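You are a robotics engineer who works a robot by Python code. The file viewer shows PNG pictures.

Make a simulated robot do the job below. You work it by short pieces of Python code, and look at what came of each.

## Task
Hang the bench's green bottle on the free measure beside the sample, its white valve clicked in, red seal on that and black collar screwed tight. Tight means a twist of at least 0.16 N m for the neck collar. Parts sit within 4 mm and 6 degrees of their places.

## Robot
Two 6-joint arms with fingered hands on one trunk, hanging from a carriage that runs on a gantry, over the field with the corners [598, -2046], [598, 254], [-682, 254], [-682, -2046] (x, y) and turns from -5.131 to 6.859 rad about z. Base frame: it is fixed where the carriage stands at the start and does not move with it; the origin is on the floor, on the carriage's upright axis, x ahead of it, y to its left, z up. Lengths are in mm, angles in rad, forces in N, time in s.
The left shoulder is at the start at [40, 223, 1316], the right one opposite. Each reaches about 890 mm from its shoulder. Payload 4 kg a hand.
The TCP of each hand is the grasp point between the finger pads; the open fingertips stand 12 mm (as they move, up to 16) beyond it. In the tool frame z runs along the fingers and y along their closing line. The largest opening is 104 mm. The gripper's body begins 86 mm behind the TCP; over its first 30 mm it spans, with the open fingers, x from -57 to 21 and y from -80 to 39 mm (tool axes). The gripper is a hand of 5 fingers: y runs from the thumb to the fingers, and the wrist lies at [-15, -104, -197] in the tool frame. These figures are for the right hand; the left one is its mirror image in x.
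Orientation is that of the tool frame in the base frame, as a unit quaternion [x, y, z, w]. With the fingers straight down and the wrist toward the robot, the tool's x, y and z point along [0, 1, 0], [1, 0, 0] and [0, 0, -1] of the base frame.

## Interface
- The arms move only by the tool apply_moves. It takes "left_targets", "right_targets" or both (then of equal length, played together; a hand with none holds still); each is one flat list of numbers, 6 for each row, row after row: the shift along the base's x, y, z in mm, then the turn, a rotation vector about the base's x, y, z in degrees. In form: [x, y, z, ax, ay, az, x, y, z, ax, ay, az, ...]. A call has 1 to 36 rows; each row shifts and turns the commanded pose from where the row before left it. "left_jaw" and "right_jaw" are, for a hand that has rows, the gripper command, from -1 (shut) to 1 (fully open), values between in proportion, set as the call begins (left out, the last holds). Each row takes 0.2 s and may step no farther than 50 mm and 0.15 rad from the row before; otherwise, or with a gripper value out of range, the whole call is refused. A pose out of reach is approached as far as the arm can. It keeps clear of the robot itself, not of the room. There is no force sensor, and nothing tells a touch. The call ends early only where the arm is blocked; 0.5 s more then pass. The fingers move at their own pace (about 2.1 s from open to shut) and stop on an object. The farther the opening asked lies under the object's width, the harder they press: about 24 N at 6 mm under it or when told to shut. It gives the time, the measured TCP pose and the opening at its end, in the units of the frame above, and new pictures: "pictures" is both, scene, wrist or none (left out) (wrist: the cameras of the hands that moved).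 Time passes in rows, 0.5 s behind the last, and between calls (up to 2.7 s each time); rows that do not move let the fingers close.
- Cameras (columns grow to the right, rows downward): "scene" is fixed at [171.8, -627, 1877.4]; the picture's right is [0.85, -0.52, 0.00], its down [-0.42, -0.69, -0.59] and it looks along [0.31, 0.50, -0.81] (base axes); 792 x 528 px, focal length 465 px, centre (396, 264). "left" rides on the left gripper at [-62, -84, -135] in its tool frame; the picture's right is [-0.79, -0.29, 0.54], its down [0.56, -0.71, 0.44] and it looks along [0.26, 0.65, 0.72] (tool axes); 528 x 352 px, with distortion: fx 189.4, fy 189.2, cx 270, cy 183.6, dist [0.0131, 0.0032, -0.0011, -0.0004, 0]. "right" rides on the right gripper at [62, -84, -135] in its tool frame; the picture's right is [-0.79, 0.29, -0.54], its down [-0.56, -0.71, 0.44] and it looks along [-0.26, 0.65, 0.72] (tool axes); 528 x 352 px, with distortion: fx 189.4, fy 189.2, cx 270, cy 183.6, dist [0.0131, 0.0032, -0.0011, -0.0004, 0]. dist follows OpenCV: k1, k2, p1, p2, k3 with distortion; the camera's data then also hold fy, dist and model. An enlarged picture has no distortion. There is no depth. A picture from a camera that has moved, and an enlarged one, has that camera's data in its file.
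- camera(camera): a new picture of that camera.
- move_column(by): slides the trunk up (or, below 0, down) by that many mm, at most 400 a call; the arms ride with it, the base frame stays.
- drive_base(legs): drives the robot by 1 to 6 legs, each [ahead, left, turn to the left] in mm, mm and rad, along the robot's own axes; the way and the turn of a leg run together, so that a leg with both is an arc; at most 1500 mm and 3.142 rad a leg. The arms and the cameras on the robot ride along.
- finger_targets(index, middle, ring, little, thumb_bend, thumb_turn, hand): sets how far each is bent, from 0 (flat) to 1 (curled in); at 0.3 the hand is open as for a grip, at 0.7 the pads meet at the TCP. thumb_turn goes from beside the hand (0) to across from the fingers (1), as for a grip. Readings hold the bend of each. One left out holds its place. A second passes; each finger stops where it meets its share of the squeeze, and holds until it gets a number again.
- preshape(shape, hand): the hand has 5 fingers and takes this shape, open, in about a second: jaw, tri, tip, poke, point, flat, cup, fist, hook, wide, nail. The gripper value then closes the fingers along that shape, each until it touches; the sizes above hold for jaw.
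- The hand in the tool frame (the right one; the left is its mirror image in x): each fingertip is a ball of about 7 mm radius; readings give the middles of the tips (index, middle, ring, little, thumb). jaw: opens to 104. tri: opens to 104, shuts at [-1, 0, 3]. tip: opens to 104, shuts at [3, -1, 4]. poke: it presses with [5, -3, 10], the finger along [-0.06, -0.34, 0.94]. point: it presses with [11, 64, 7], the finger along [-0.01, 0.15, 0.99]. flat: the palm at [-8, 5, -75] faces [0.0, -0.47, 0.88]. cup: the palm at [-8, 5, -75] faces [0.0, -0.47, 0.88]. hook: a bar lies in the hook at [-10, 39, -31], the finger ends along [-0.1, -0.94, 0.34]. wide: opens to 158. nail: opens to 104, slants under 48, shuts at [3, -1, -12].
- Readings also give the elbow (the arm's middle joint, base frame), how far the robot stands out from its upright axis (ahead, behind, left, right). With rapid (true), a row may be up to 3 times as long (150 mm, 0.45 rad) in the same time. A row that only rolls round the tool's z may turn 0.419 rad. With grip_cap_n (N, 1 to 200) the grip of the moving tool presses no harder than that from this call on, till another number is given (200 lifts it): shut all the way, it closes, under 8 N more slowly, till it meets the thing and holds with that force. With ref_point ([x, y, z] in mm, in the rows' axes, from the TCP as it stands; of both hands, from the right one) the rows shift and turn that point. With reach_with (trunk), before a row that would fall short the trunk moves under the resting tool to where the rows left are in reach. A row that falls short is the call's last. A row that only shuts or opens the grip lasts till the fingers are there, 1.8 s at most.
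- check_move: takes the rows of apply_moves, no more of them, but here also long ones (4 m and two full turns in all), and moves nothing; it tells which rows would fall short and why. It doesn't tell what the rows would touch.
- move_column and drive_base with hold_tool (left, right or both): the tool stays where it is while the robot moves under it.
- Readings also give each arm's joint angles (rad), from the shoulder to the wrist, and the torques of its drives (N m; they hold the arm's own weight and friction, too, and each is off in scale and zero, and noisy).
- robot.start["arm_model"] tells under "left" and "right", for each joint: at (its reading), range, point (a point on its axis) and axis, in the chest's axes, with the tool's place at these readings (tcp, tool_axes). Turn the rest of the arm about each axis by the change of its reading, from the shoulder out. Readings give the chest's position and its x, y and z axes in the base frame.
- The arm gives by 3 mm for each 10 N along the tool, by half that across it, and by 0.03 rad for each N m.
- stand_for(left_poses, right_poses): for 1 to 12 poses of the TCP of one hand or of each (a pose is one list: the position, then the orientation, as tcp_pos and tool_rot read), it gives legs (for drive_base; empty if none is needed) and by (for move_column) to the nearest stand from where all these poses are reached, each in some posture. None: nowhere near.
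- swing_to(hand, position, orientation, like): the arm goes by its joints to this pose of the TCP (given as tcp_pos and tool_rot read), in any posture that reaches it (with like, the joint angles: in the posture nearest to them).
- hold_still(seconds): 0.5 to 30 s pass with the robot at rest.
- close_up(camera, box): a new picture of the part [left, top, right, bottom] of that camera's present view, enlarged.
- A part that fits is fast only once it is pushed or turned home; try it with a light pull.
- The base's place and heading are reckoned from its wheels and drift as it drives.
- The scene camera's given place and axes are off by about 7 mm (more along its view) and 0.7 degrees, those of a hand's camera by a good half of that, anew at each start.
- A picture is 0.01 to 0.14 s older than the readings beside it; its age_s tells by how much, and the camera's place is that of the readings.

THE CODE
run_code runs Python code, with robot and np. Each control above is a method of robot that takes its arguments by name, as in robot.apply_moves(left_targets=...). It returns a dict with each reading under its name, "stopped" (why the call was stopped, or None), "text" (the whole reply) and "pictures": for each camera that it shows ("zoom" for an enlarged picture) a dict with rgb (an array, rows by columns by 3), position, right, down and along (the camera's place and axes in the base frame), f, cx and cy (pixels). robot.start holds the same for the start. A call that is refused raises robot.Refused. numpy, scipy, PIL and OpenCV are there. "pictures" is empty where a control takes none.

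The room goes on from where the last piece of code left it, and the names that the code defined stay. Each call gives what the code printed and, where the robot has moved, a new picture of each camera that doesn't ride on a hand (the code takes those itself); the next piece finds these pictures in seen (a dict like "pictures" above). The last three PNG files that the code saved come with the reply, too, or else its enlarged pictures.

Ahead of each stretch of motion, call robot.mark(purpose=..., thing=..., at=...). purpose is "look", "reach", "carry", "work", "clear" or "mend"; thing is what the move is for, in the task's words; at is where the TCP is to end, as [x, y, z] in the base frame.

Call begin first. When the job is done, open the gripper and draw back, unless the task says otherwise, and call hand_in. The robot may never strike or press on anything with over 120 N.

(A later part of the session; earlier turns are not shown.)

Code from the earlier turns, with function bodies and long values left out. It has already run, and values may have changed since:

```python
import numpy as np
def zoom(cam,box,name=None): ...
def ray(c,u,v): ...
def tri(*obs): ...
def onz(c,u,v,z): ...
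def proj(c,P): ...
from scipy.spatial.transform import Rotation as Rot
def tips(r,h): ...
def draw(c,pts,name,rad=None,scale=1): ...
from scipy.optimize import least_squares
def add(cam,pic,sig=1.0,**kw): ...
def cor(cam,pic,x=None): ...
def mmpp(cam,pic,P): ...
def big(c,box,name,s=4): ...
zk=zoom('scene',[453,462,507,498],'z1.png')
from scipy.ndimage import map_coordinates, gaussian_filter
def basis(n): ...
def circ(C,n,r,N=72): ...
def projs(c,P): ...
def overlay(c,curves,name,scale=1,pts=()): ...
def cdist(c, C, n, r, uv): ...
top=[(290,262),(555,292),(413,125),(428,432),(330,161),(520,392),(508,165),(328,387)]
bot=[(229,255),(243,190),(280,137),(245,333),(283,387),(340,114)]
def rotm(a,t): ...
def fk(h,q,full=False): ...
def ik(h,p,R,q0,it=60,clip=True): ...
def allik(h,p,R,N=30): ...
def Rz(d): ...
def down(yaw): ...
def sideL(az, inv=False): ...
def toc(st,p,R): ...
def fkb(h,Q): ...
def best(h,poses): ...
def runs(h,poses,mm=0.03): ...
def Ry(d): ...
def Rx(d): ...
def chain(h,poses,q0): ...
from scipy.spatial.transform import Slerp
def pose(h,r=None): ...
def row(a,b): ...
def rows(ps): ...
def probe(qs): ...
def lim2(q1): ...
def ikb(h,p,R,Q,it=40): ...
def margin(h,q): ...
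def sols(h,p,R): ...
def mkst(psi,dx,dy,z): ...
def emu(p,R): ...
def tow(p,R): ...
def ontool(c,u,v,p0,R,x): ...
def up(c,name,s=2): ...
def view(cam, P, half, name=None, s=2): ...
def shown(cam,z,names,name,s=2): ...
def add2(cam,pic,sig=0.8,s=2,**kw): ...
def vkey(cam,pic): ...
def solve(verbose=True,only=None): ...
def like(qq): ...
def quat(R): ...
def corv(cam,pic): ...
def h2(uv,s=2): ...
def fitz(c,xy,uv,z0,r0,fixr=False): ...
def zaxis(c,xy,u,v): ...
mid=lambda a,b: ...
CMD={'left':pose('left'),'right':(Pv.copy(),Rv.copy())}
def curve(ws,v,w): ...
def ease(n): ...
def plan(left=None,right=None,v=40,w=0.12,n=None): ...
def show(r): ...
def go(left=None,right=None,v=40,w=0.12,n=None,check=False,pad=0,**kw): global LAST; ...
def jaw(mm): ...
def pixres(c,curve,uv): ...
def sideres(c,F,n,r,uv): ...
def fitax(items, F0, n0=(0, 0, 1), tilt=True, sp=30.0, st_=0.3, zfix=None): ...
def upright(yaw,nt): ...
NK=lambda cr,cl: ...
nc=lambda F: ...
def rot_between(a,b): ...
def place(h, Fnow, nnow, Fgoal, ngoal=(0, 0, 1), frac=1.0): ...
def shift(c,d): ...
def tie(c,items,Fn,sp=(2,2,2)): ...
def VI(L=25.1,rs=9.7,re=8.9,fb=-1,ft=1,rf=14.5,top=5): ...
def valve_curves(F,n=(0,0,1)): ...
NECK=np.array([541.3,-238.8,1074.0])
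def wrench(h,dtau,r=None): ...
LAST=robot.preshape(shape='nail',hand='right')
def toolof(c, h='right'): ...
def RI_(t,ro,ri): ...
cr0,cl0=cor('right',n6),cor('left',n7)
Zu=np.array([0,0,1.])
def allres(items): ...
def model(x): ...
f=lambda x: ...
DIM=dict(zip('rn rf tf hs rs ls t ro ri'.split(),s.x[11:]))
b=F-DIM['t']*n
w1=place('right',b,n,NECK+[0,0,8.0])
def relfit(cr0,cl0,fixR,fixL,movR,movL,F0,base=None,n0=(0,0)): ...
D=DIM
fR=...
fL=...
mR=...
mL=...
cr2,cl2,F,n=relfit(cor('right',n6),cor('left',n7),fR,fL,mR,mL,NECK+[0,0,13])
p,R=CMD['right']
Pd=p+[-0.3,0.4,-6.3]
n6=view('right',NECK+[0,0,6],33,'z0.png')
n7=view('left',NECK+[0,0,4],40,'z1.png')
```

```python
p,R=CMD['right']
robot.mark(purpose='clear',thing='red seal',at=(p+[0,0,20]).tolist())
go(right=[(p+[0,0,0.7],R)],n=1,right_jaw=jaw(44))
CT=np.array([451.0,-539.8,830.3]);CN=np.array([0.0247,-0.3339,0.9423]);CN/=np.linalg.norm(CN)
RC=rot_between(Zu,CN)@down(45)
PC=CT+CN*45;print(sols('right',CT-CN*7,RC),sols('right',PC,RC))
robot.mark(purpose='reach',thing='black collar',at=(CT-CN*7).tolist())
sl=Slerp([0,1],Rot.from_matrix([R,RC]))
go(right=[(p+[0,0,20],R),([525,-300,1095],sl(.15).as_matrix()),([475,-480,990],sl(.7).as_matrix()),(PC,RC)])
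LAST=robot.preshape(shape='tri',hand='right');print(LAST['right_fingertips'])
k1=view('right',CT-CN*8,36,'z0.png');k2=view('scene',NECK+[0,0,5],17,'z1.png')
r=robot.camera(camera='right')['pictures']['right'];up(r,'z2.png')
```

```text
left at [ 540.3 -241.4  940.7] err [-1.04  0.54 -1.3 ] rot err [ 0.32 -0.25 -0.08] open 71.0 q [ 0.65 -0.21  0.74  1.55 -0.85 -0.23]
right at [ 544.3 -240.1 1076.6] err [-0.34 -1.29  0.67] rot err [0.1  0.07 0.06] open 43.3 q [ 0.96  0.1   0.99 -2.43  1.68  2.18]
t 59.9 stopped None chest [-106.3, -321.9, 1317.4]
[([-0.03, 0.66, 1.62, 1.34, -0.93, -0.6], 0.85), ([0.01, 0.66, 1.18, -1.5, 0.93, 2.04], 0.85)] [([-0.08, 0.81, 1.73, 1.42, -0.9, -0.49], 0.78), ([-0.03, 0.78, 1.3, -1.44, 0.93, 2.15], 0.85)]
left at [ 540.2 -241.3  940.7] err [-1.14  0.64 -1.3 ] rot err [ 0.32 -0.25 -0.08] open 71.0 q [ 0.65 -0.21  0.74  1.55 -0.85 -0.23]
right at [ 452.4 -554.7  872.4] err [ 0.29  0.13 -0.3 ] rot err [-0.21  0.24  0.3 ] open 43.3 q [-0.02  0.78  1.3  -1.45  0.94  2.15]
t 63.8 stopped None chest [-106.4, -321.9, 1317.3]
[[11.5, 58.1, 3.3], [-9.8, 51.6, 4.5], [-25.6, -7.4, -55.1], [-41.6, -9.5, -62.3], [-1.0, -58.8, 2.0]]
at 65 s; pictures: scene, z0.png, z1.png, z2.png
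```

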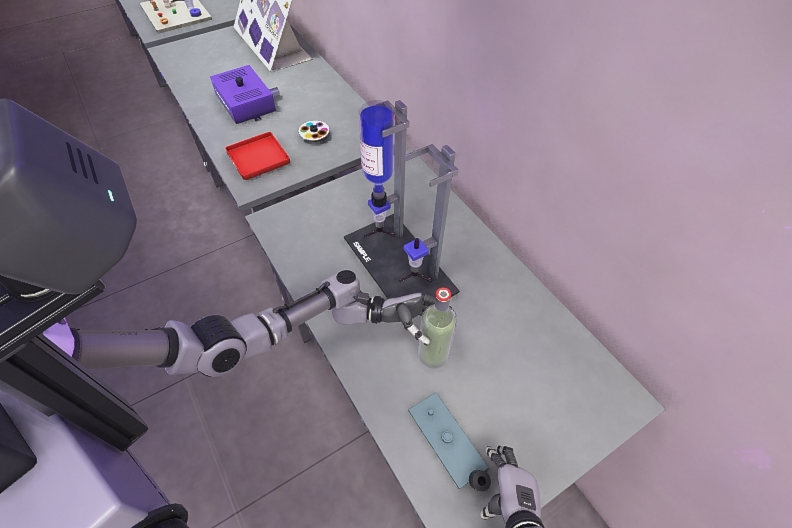

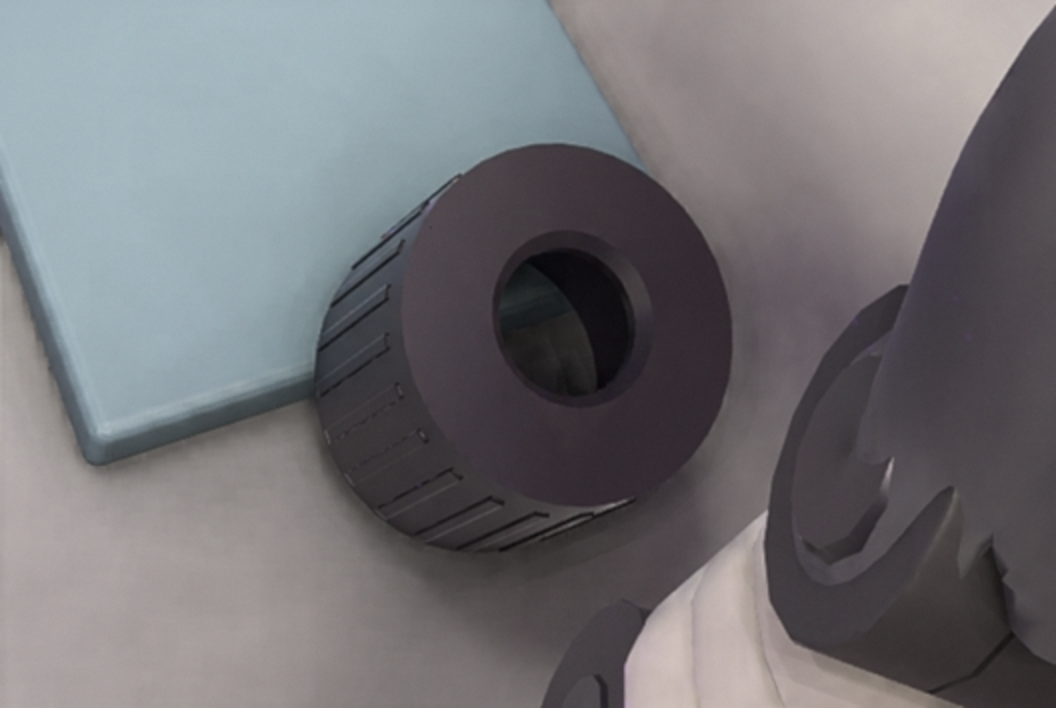

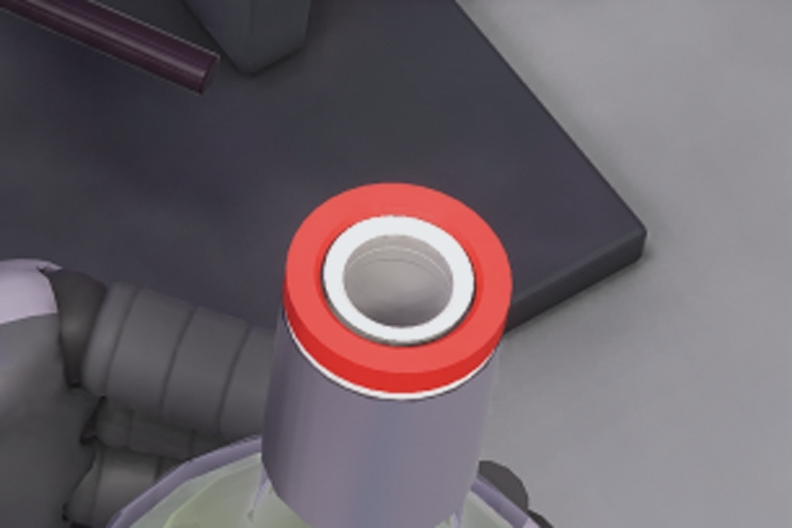

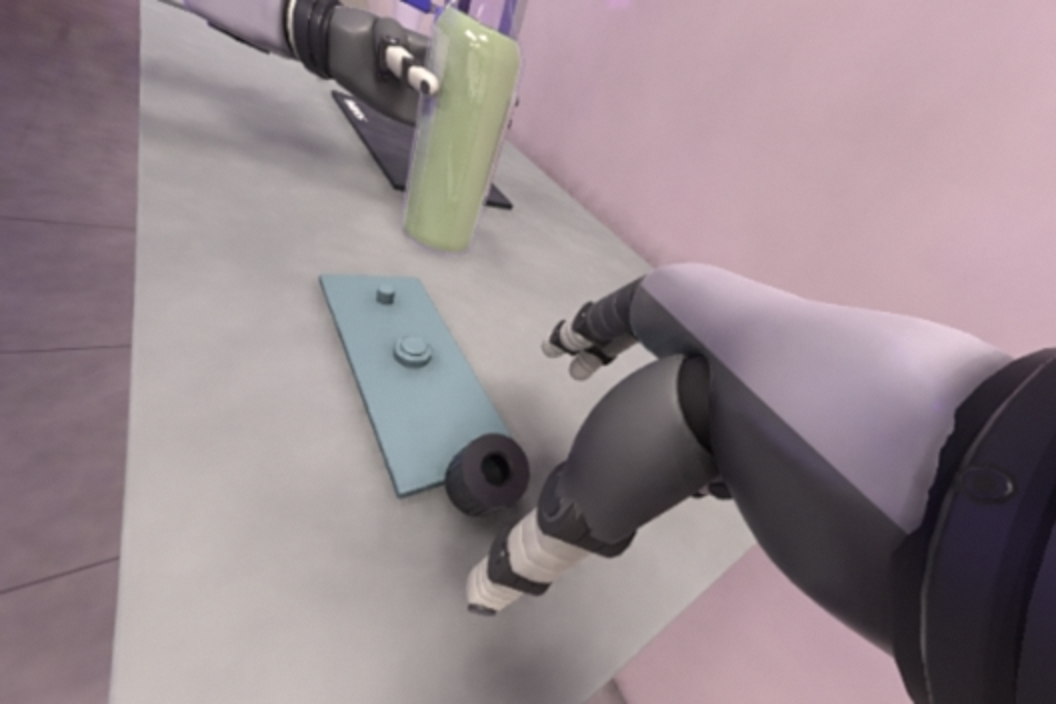

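```python
ck=cor('right',k1);K=cor('scene',zk)
ktop=h2([(555,143),(460,175),(402,300),(440,435),(590,505),(690,455),(732,335),(690,210),(510,490)]);kbot=h2([(315,380),(345,478),(420,541),(480,552),(328,315)]);khole=h2([(565,230),(492,310),(580,407),(653,325)])
def model(x):
    F=x[:3];n=np.array([x[3],x[4],1]);n/=np.linalg.norm(n);r,hh,rh=x[5:8];K2=shift(K,x[8:11])
    return [(ck,F,n,0,r,ktop),(ck,F,n,-hh,r+.15,kbot),(ck,F,n,0,rh,khole),(K2,F,n,0,r,top),(K2,F,n,-hh,r+.15,bot)],F,n
s=least_squares(lambda x:np.r_[allres(model(x)[0]),x[8:]/1.2],np.r_[CT,CN[:2]/CN[2],20,25,9.7,0,0,0],loss='soft_l1',x_scale=[1,1,1,.03,.03]+[1]*6)
_,CT,CN=model(s.x);CR,CHt=s.x[5:7];print(s.x,np.sqrt(np.mean(s.fun**2)),CN*100,'lowest',circ(CT-CHt*CN,CN,CR)[:,2].min())
p,R=toolof(k1);print('tool of picture',p,'cmd',CMD['right'][0],'collar in tool',R.T@(CT-p),R.T@CN)
overlay(ck,[circ(CT,CN,CR),circ(CT-CHt*CN,CN,CR)],'z0.png',2)
```

```text
[ 453.4  -537.91  831.02   -0.01   -0.32   19.87   27.29    9.65    2.5     1.81    0.22] 1.201247460075665 [ -0.49 -30.72  95.16] lowest 798.9516494524854
tool of picture [ 453.05 -552.87  874.78] cmd [ 452.11 -554.83  872.7 ] collar in tool [-1.65  0.79 46.2 ] [ 0.05 -0.   -1.  ]
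at 65 s; pictures: z0.png
```

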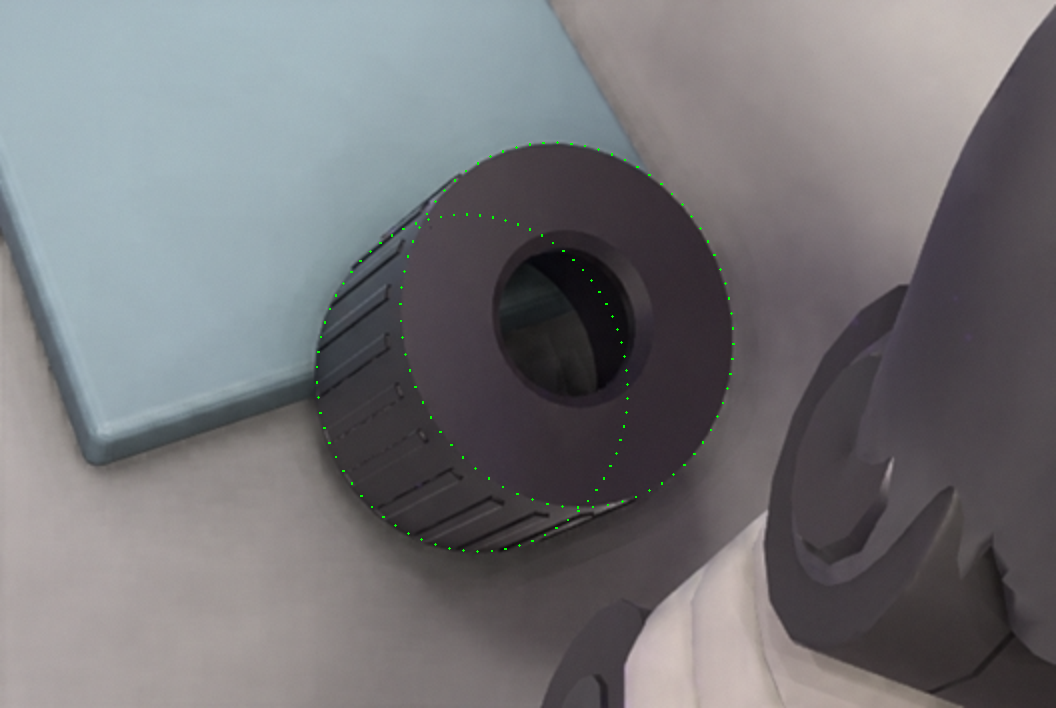

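```python
p,R=toolof(k1);ct,cn=R.T@(CT-p),R.T@CN
p,R=CMD['right'];CT2=p+R@ct;CN2=R@cn
RC=rot_between(Zu,CN2)@down(45);GC=CT2-RC@np.array([-1.2,-0.8,-6.5]);print(GC)
robot.mark(purpose='reach',thing='black collar',at=GC.tolist())
go(right=[(GC+CN2*22,RC),(GC,RC)],n=8,right_jaw=jaw(53));print(LAST['right_fingertips'],tips(LAST,'right'))
k2=view('right',CT-CN*8,42,'z0.png')
```

```text
[ 452.48 -536.63  823.16]
left at [ 540.2 -241.3  940.7] err [-1.14  0.64 -1.3 ] rot err [ 0.44 -0.35 -0.08] open 71.0 q [ 0.65 -0.21  0.74  1.55 -0.85 -0.23]
right at [ 452.5 -537.   824.1] err [ 0.02 -0.37  0.94] rot err [ 0.43 -0.01  0.13] open 52.5 q [-0.    0.66  1.22 -1.52  0.89  2.04]
t 67.0 stopped None chest [-106.4, -321.9, 1317.4]
[[9.0, 33.6, 4.4], [-10.0, 33.2, 3.9], [-25.4, -6.5, -54.3], [-41.6, -9.5, -62.3], [0.2, -34.5, 3.7]] [[ 469.82 -507.    829.5 ]
 [ 483.02 -520.18  825.82]
 [ 465.44 -575.38  868.77]
 [ 474.75 -590.77  872.23]
 [ 428.09 -558.9   812.77]]
at 67 s; pictures: scene, z0.png
```

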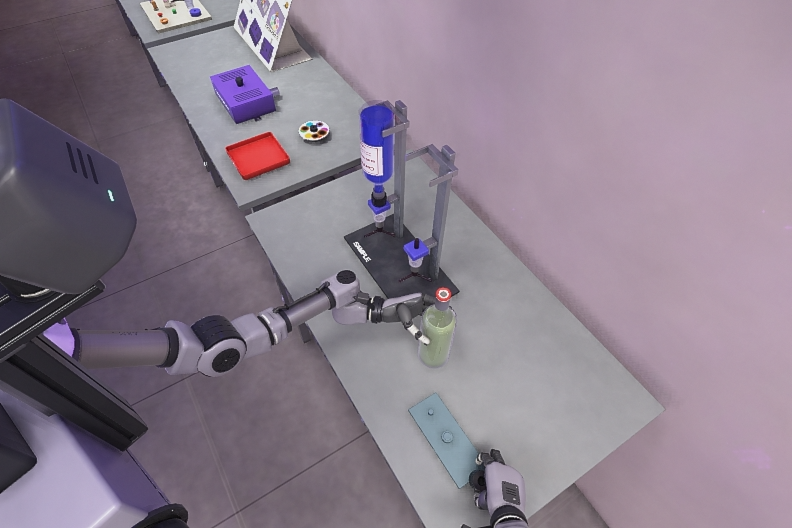

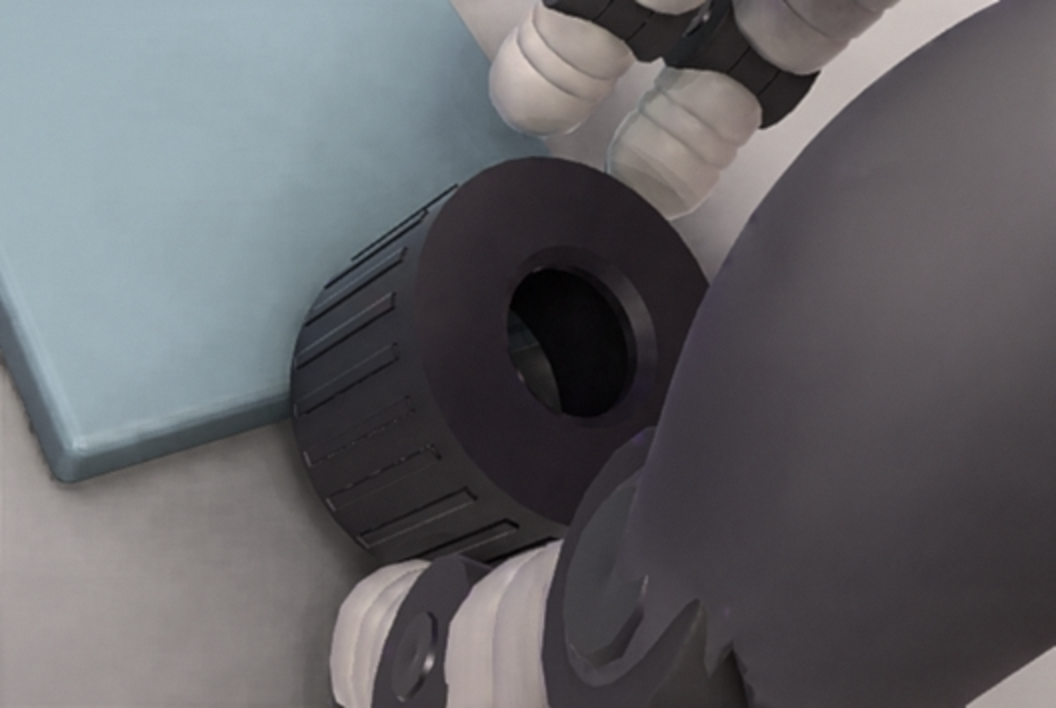

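```python
def colfit(pic,tp,bt,hl,F0,n0):
    c=cor('right',pic);it=[(c,0,CR,h2(tp)),(c,-CHt,CR+.15,h2(bt))]+([(c,0,9.65,h2(hl))] if hl else [])
    F,n=fitax(it,F0,n0,sp=[4,4,4],st_=.1);p,R=toolof(pic);print('in tool',R.T@(F-p),'axis',np.degrees((R.T@n)[:2]));return R.T@(F-p),R.T@n
ct,cn=colfit(k2,[(535,156),(458,188),(417,300),(455,440),(560,522),(620,180),(700,268)],[(290,385),(310,475),(370,553),(305,315)],[(556,245),(657,345),(596,427),(507,325)],CT2,CN2)
p,R=CMD['right'];d=R@(ct-np.array([-1.2,-0.8,-6.5]));print(d)
if np.linalg.norm(d)<2.5:
    go(right=[(p+d*[.6,.6,.6],R)],n=1,right_jaw=-1,grip_cap_n=8,pad=4);print(LAST['right_fingertips'])
    k3=view('right',CT-CN*8,42,'z0.png')
```

```text
F [ 453.75 -538.62  831.87] tilt deg [  0.74 -17.74] rms px 0.63 sd [0.38 0.27 0.5 ] [0.45 0.61]
in tool [-1.71 -0.98 -5.63] axis [-0.66  1.03]
[ 0.24 -0.19 -0.97]
left at [ 540.2 -241.3  940.7] err [-1.14  0.64 -1.3 ] rot err [ 0.32 -0.25 -0.08] open 71.0 q [ 0.65 -0.21  0.74  1.55 -0.85 -0.23]
right at [ 451.9 -534.8  823.3] err [-0.72  1.95  0.72] rot err [0.37 0.14 0.15] open 30.7 q [-0.    0.66  1.22 -1.52  0.89  2.04]
t 69.5 stopped None chest [-106.4, -321.9, 1317.4]
[[7.9, 21.9, 4.1], [-10.2, 22.1, 3.5], [-27.3, -5.7, -65.0], [-43.0, -8.4, -69.5], [-0.5, -25.0, 3.4]]
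at 70 s; pictures: scene, z0.png
```

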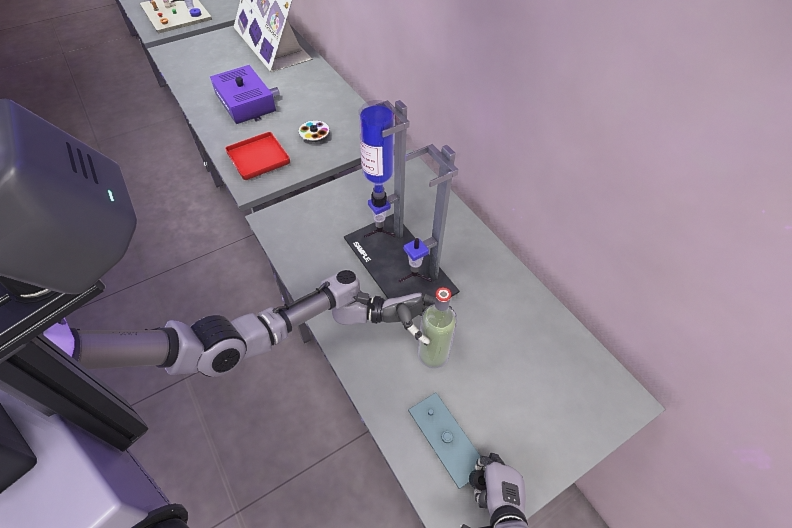

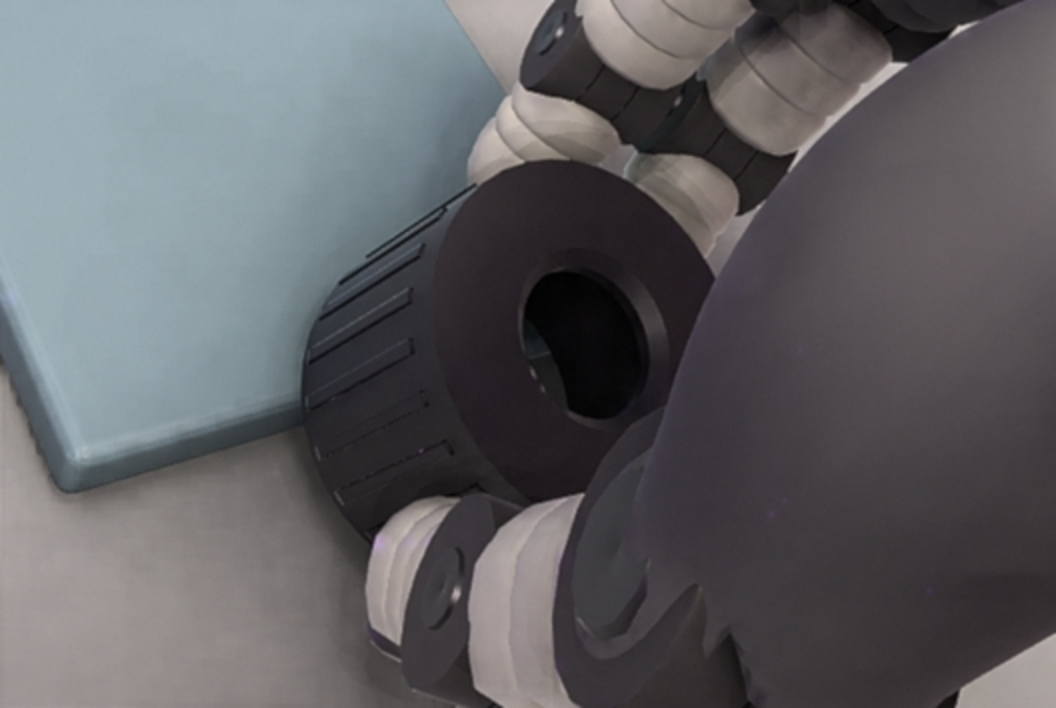

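```python
ct,cn=colfit(k3,[(555,160),(475,187),(434,300),(470,435),(530,500),(640,188),(712,268)],[(302,390),(320,475),(365,538),(315,325)],[(568,249),(668,350),(608,428),(519,325)],CT2,CN2)
NK_=np.array([540.2,-239.9,0])
def atneck(yaw,ztop,nt=None,c=None):
    R=upright(yaw,cn if nt is None else nt);return (NK_+[0,0,ztop]-R@(ct if c is None else c),R)
for y in (44,46,48,50,110,120,125,130): print(y,sols('right',*atneck(y,1088)),sols('right',*atneck(y,1117)))
p,R=CMD['right']
for y0 in (120,124,128):
    ws=[(p+[0,0,40],R),([480,-470,1010],upright(70,cn)),([520,-320,1120],upright(100,cn)),atneck(y0,1117),atneck(y0,1088)]+[atneck(y,1088) for y in (100,80,60,52,50,48,46,44,42)]
    print(y0,robot.check_move(right_targets=rows([CMD['right']]+[(np.array(a,float),b) for a,b in ws]))['text'].split('\n')[0])
```

```text
F [ 455.25 -538.73  831.17] tilt deg [  0.94 -18.06] rms px 0.53 sd [0.42 0.3  0.54] [0.41 0.71]
in tool [-2.12  0.67 -6.73] axis [-1.02  0.88]
44 [([0.78, -0.3, 1.53, -0.03, -1.69, -0.35], 0.04), ([0.78, 0.01, 1.47, -2.86, 1.64, 2.77], 0.0)] [([0.83, -0.3, 1.54, -0.03, -1.75, -0.33], 0.06), ([0.83, 0.01, 1.48, -2.86, 1.7, 2.78], 0.0)]
46 [([0.78, -0.29, 1.53, 0.0, -1.7, -0.37], 0.05), ([0.78, 0.02, 1.46, -2.83, 1.64, 2.74], 0.03)] [([0.83, -0.29, 1.54, 0.0, -1.76, -0.36], 0.07), ([0.84, 0.02, 1.47, -2.83, 1.7, 2.75], 0.03)]
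48 [([0.78, -0.28, 1.53, 0.03, -1.71, -0.4], 0.06), ([0.79, 0.03, 1.45, -2.81, 1.64, 2.71], 0.05)] [([0.84, -0.28, 1.53, 0.03, -1.76, -0.38], 0.08), ([0.84, 0.03, 1.45, -2.8, 1.69, 2.73], 0.06)]
50 [([0.79, -0.27, 1.52, 0.06, -1.72, -0.42], 0.08), ([0.79, 0.03, 1.43, -2.78, 1.64, 2.68], 0.08)] [([0.84, -0.27, 1.53, 0.07, -1.77, -0.4], 0.09), ([0.85, 0.03, 1.44, -2.78, 1.69, 2.7], 0.08)]
110 [([1.07, -0.1, 1.04, 0.68, -1.98, -1.23], 0.03), ([1.1, 0.07, 0.72, -2.42, 1.83, 1.64], 0.18)] [([1.15, 0.07, 0.73, -2.42, 1.87, 1.67], 0.14)]
120 [([1.16, -0.1, 0.87, 0.69, -2.01, -1.41], -0.0), ([1.2, 0.06, 0.53, -2.45, 1.86, 1.43], 0.15)] [([1.24, 0.06, 0.54, -2.44, 1.9, 1.47], 0.11)]
125 [([1.26, 0.06, 0.4, -2.48, 1.85, 1.32], 0.16)] [([1.3, 0.06, 0.41, -2.47, 1.9, 1.35], 0.11)]
130 [([1.27, -0.1, 0.62, 0.67, -2.0, -1.62], 0.01), ([1.38, 0.05, 0.15, -2.52, 1.8, 1.17], 0.12)] [([1.4, 0.05, 0.21, -2.51, 1.86, 1.22], 0.15)]
120 every row is in reach
124 every row is in reach
128 every row is in reach
at 70 s; pictures: scene
```

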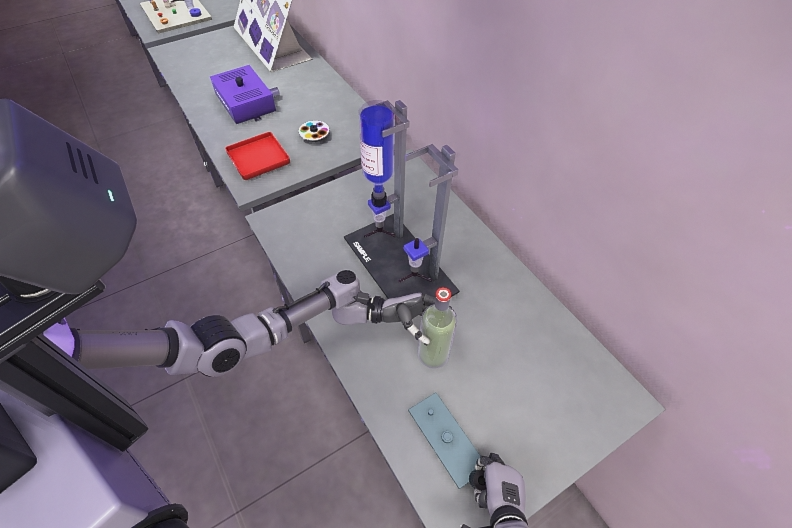

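```python
p,R=CMD['right'];H0=atneck(122,1116)
robot.mark(purpose='carry',thing='black collar',at=(H0[0]-[0,0,25]).tolist())
sl=Slerp([0,1],Rot.from_matrix([R,H0[1]]))
go(right=[(p+[0,-3,30],R),([470,-490,980],sl(.3).as_matrix()),([510,-360,1110],sl(.7).as_matrix()),(H0[0]+[-3,-30,6],sl(.95).as_matrix()),H0],v=36);print(LAST['right_fingertips'])
n6=view('right',NECK+[0,0,18],48,'z0.png');n7=view('left',NECK+[0,0,12],56,'z1.png')
```

```text
left at [ 540.1 -241.4  940.7] err [-1.24  0.54 -1.3 ] rot err [ 0.27 -0.32 -0.13] open 71.0 q [ 0.65 -0.21  0.74  1.55 -0.85 -0.23]
right at [ 538.5 -241.7 1110.2] err [-0.31 -0.26  0.97] rot err [-0.18 -0.12  0.05] open 30.7 q [ 1.26  0.06  0.5  -2.46  1.9   1.43]
t 73.0 stopped None chest [-106.5, -322.0, 1317.4]
[[6.6, 22.6, 4.2], [-10.2, 22.1, 3.5], [-26.5, -4.8, -66.9], [-42.9, -7.4, -70.3], [-0.5, -25.0, 3.4]]
at 73 s; pictures: scene, z0.png, z1.png
```

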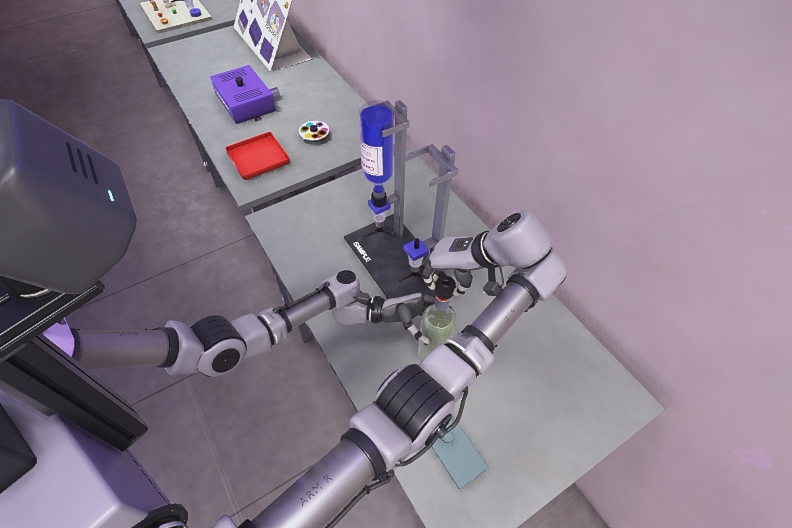

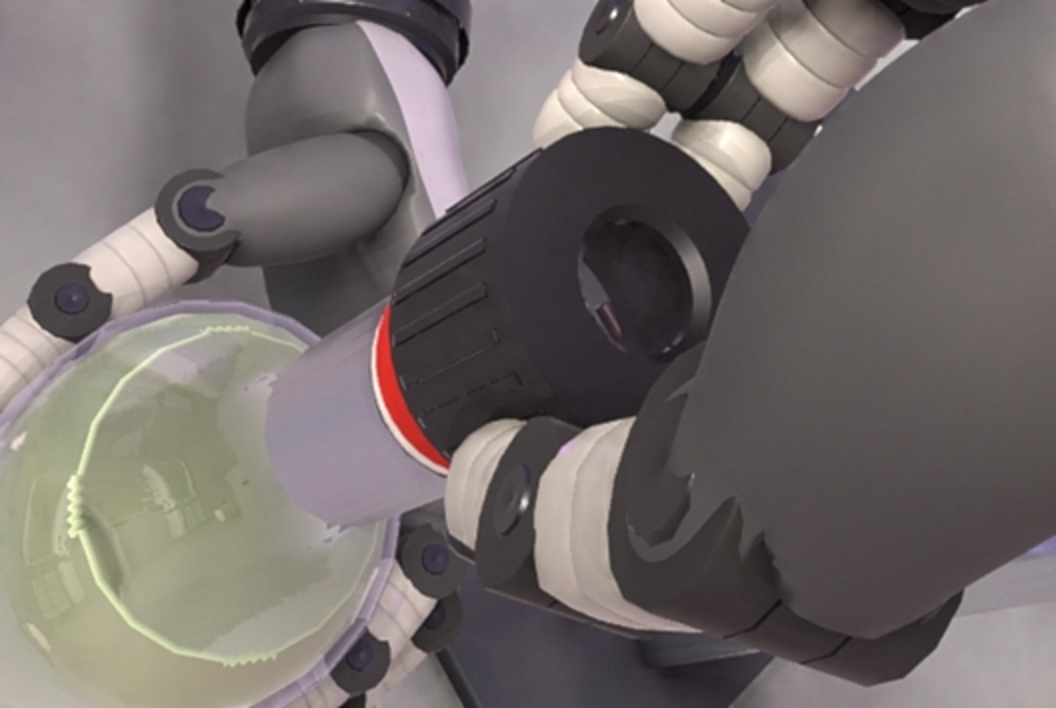

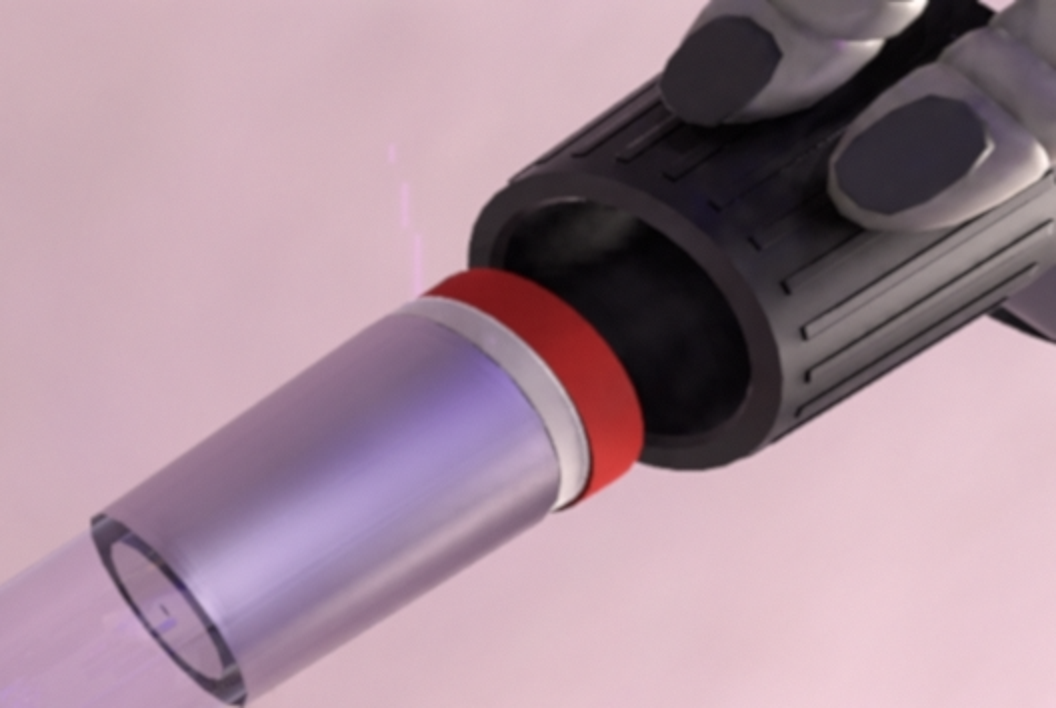

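```python
fR=[(0,D['rf'],h2([(371,370),(385,422),(415,458),(440,474)])),(None,D['rn'],h2([(360,316),(305,350),(380,519),(430,502)])),(-D['ls'],D['rn'],h2([(266,430),(285,490),(330,524),(275,380)]))]
fL=[(0,D['rn'],h2([(420,317),(480,350),(535,410),(558,470)])),(None,D['rn'],h2([(370,325),(120,500),(530,527),(270,685)])),(-D['ls'],D['rn'],h2([(92,535),(130,612),(200,687)])),(7.8,D['ro'],h2([(490,268),(560,297),(620,365),(642,425)]))]
mR=[(0,CR,h2([(615,127),(545,150),(680,146),(745,218)])),(-CHt,CR+.1,h2([(390,320),(400,270),(405,395),(440,450)])),(0,9.65,h2([(622,204),(711,295),(580,270)]))]
mL=[(-CHt,CR,h2([(469,245),(490,198),(570,170),(700,220),(782,370),(760,448),(690,470),(645,464)])),(None,CR+.3,h2([(560,143),(640,88),(850,395),(960,327)]))]
cr2,cl2,F,n=relfit(cor('right',n6),cor('left',n7),fR,fL,mR,mL,NECK+[0,0,42])
b=F-CHt*n;print('bottom-neck',b-NECK)
cv=[circ(F,n,CR),circ(b,n,CR),circ(b+n,n,15.3),circ(NECK,Zu,D['rn']),circ(NECK+[0,0,7.8],Zu,D['ro'])]
overlay(cr2,cv,'z0.png',2);overlay(cl2,cv,'z1.png',2)
```

```text
cams [ 2.29 -0.55 -0.97 -0.57  0.97 -0.7 ] rms 1.04 F-base [ 0.43 -1.02 45.18] tilt [0.13 0.21]
bottom-neck [ 0.36 -1.12 17.89]
at 73 s; pictures: z0.png, z1.png
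```

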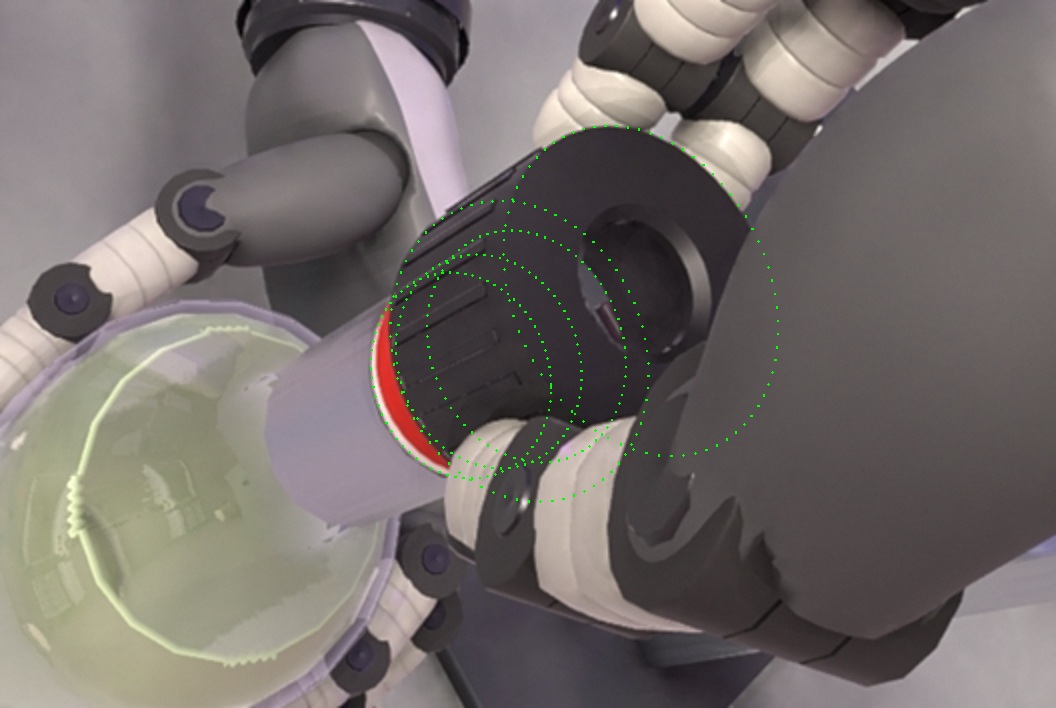

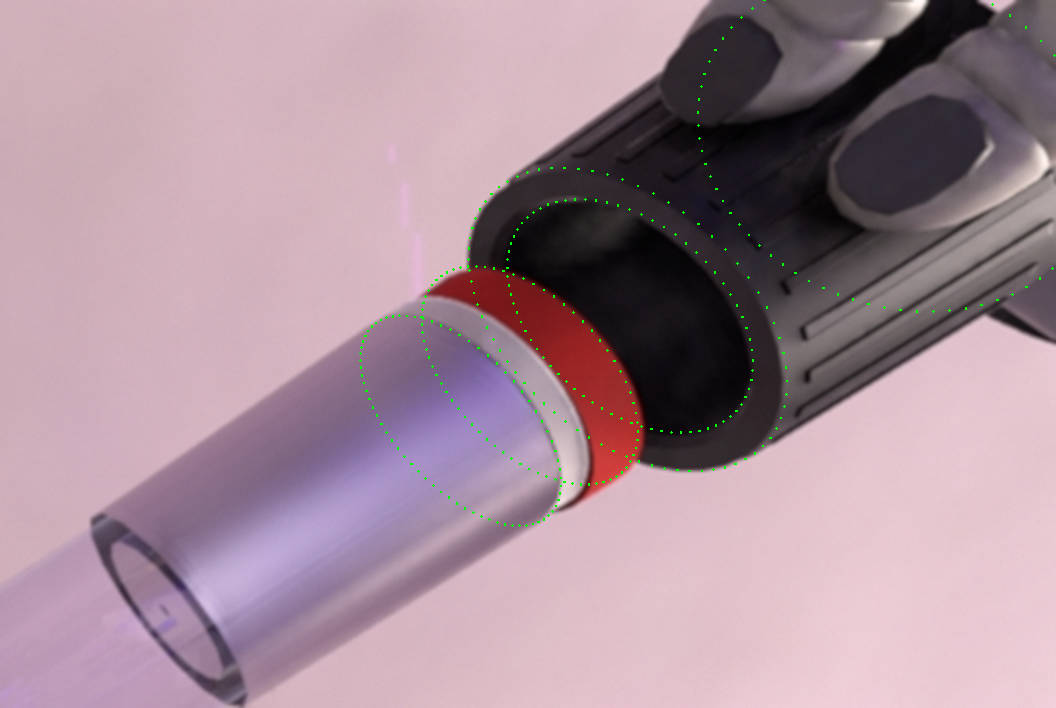

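```python
w1=place('right',b,n,NECK+[0,0,11]);TQ0=np.array(LAST['right_joint torques'])
W2=(w1[0]-[0,0,20],w1[1])
robot.mark(purpose='carry',thing='black collar',at=W2[0].tolist())
go(right=[w1,(w1[0]-[0,0,3],w1[1]),W2],v=4);print(LAST['right_fingertips'],wrench('right',np.array(LAST['right_joint torques'])-TQ0))
n6=view('right',NECK+[0,0,0],48,'z0.png');n7=view('left',NECK+[0,0,-5],48)
dL=cl2['position']-cl0['position'];dL=np.array([-0.57,0.97,-0.7])
def leftover(z,zb,name): overlay(shift(cor('left',z),dL),[circ(NECK+[0,0,zb],Zu,CR),circ(NECK-[0,0,D['ls']],Zu,D['rn'])],name,2)
leftover(n7,-9,'z1.png')
```

```text
left at [ 540.3 -241.4  940.7] err [-1.04  0.54 -1.3 ] rot err [ 0.38 -0.3  -0.14] open 71.0 q [ 0.65 -0.21  0.74  1.55 -0.85 -0.23]
right at [ 539.5 -239.9 1085.5] err [1.09 0.49 3.17] rot err [-0.18  0.08  0.16] open 30.8 q [ 1.22  0.06  0.49 -2.46  1.86  1.4 ]
t 75.1 stopped None chest [-106.2, -321.9, 1317.4]
[[6.6, 22.6, 4.2], [-10.2, 22.1, 3.5], [-26.5, -4.8, -66.9], [-42.9, -7.4, -70.3], [-0.5, -25.0, 3.4]] [-1.12  0.05  5.29]
at 75 s; pictures: scene, z0.png, z1.png
```

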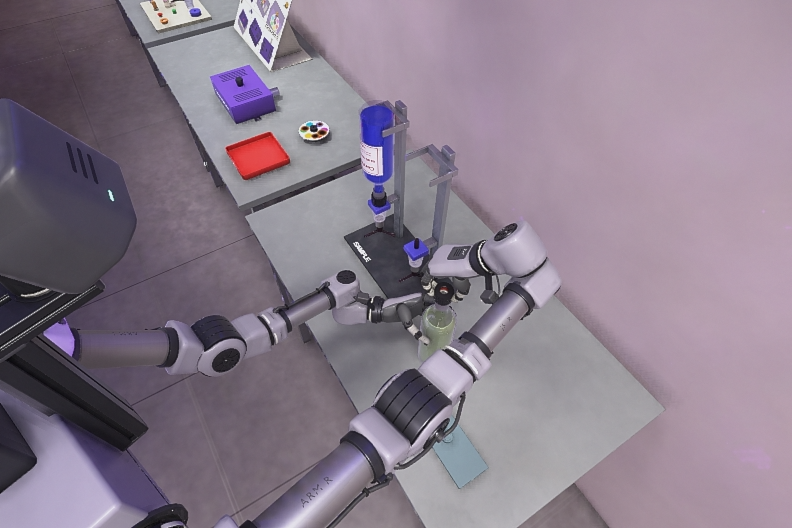

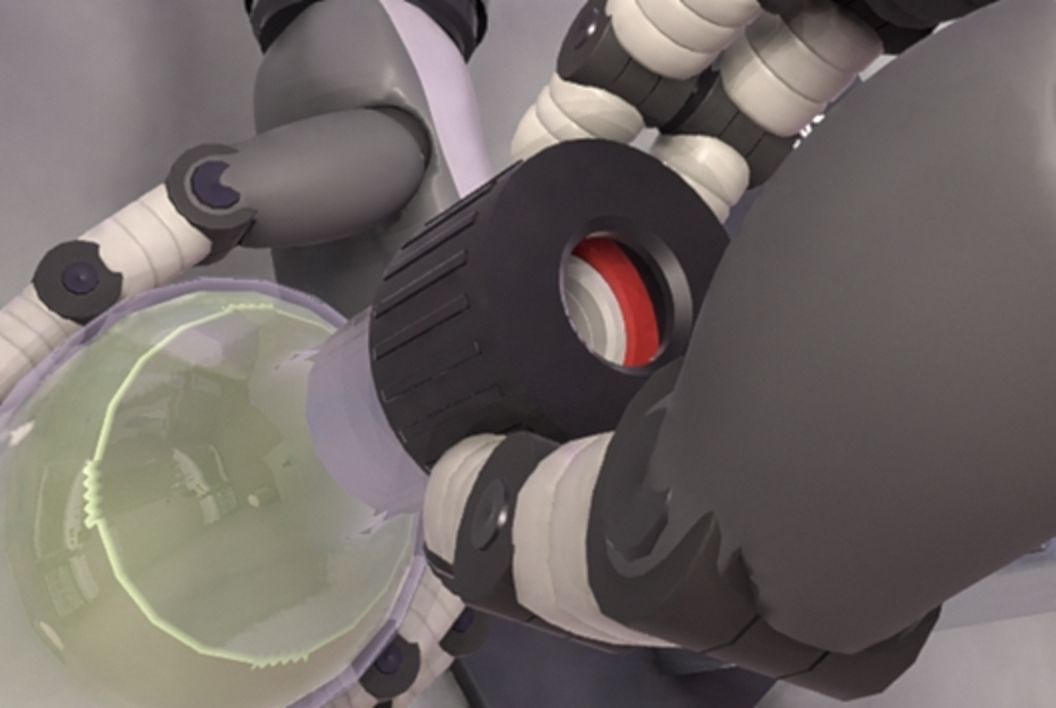

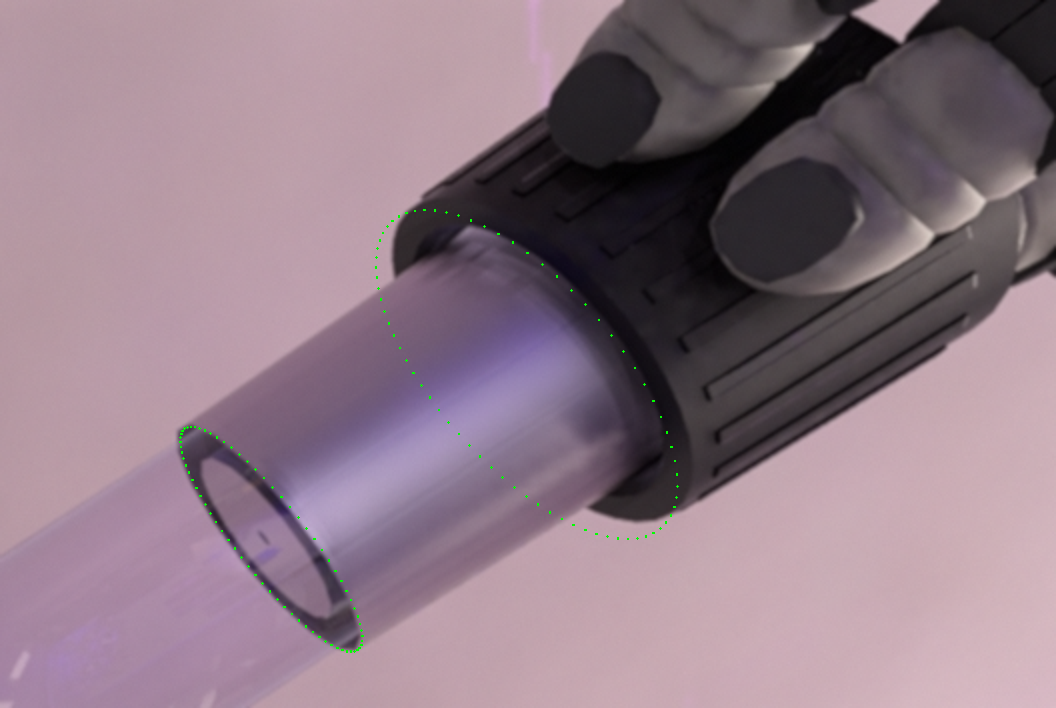

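```python
import cv2
def rimz(z,z0):
    c=shift(cor('left',z),dL);g=gaussian_filter(z['rgb'].mean(2),0.8)
    def edges(C,r,angs,k=7):
        a=np.radians(angs);P=C+r*np.c_[np.cos(a),np.sin(a),0*a];Q=C+r*np.c_[np.cos(a+.01),np.sin(a+.01),0*a]
        u=projs(c,P);t=projs(c,Q)-u;t/=np.linalg.norm(t,axis=1)[:,None];nn=np.c_[t[:,1],-t[:,0]];nn*=np.sign(((u-proj(c,C))*nn).sum(1))[:,None]
        s=np.arange(-k,k+.1,.25);out=[]
        for ui,ni in zip(u,nn):
            pr=map_coordinates(g,[ui[1]+s*ni[1],ui[0]+s*ni[0]],order=1);i=np.argmax(np.gradient(pr));out.append(ui+s[i]*ni)
        return np.array(out)
    v=c['position']-NECK;az=np.degrees(np.arctan2(v[1],v[0]));angs=az+np.r_[np.arange(95,126,5),-np.arange(95,126,5)]
    x=np.array([0,z0]);lat=np.array([-v[1],v[0],0])/np.linalg.norm(v[:2])
    for k in (14,7,4):
        e=edges(NECK+x[0]*lat+[0,0,x[1]],CR-.15,angs,k)
        x=least_squares(lambda x:pixres(c,circ(NECK+x[0]*lat+[0,0,x[1]],Zu,CR-.15,120),e),x,loss='soft_l1',f_scale=.5).x
    e=edges(NECK-[0,0,D['ls']],D['rn'],az+np.r_[np.arange(100,260,10)],6) 
    return x
print('rim',rimz(n7,-7))
CTc=np.array([-1.6,0,-6.7]);AX=CMD['right'][0]+CMD['right'][1]@CTc;R122=CMD['right'][1];print(AX)
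def onaxis(yaw,z,c=CTc):
    R=Rz(yaw-122)@R122;return (np.array([AX[0],AX[1],z])-R@c,R)
ZT=AX[2]
def stroke(y0,y1,z0,z1,**kw):
    ws=[onaxis(y0+(y1-y0)*f,z0+(z1-z0)*f) for f in np.linspace(0,1,7)[1:]];robot.mark(purpose='work',thing='black collar',at=ws[-1][0].tolist());return go(right=ws,w=0.14,**kw)
stroke(122,47,ZT,ZT-1.5,grip_cap_n=14);print(LAST['right_fingertips'],LAST['right_joint torques'])
n7=view('left',NECK+[0,0,-5],48);x=rimz(n7,-8);print('rim',x);leftover(n7,x[1],'z1.png');n6=view('right',NECK+[0,0,0],48,'z0.png')
```

```text
rim [-0.39 -6.95]
[ 539.7  -239.72 1089.06]
left at [ 540.4 -241.3  940.7] err [-0.94  0.64 -1.3 ] rot err [ 0.25 -0.2  -0.14] open 70.9 q [ 0.65 -0.21  0.74  1.55 -0.85 -0.22]
right at [ 538.7 -239.  1084.8] err [-0.02 -0.36  3.97] rot err [ 0.33 -0.09  0.08] open 30.4 q [ 0.79  0.02  1.46 -2.81  1.64  2.72]
t 77.8 stopped None chest [-106.1, -322.0, 1317.4]
[[6.6, 22.6, 4.2], [-9.5, 21.0, 2.8], [-26.5, -4.8, -66.9], [-42.9, -7.4, -70.3], [-0.5, -25.0, 3.4]] [15.11, -1.52, -0.01, 4.23, 0.69, 0.02, 0.09]
rim [-0.35 -7.41]
at 78 s; pictures: scene, z1.png, z0.png
```

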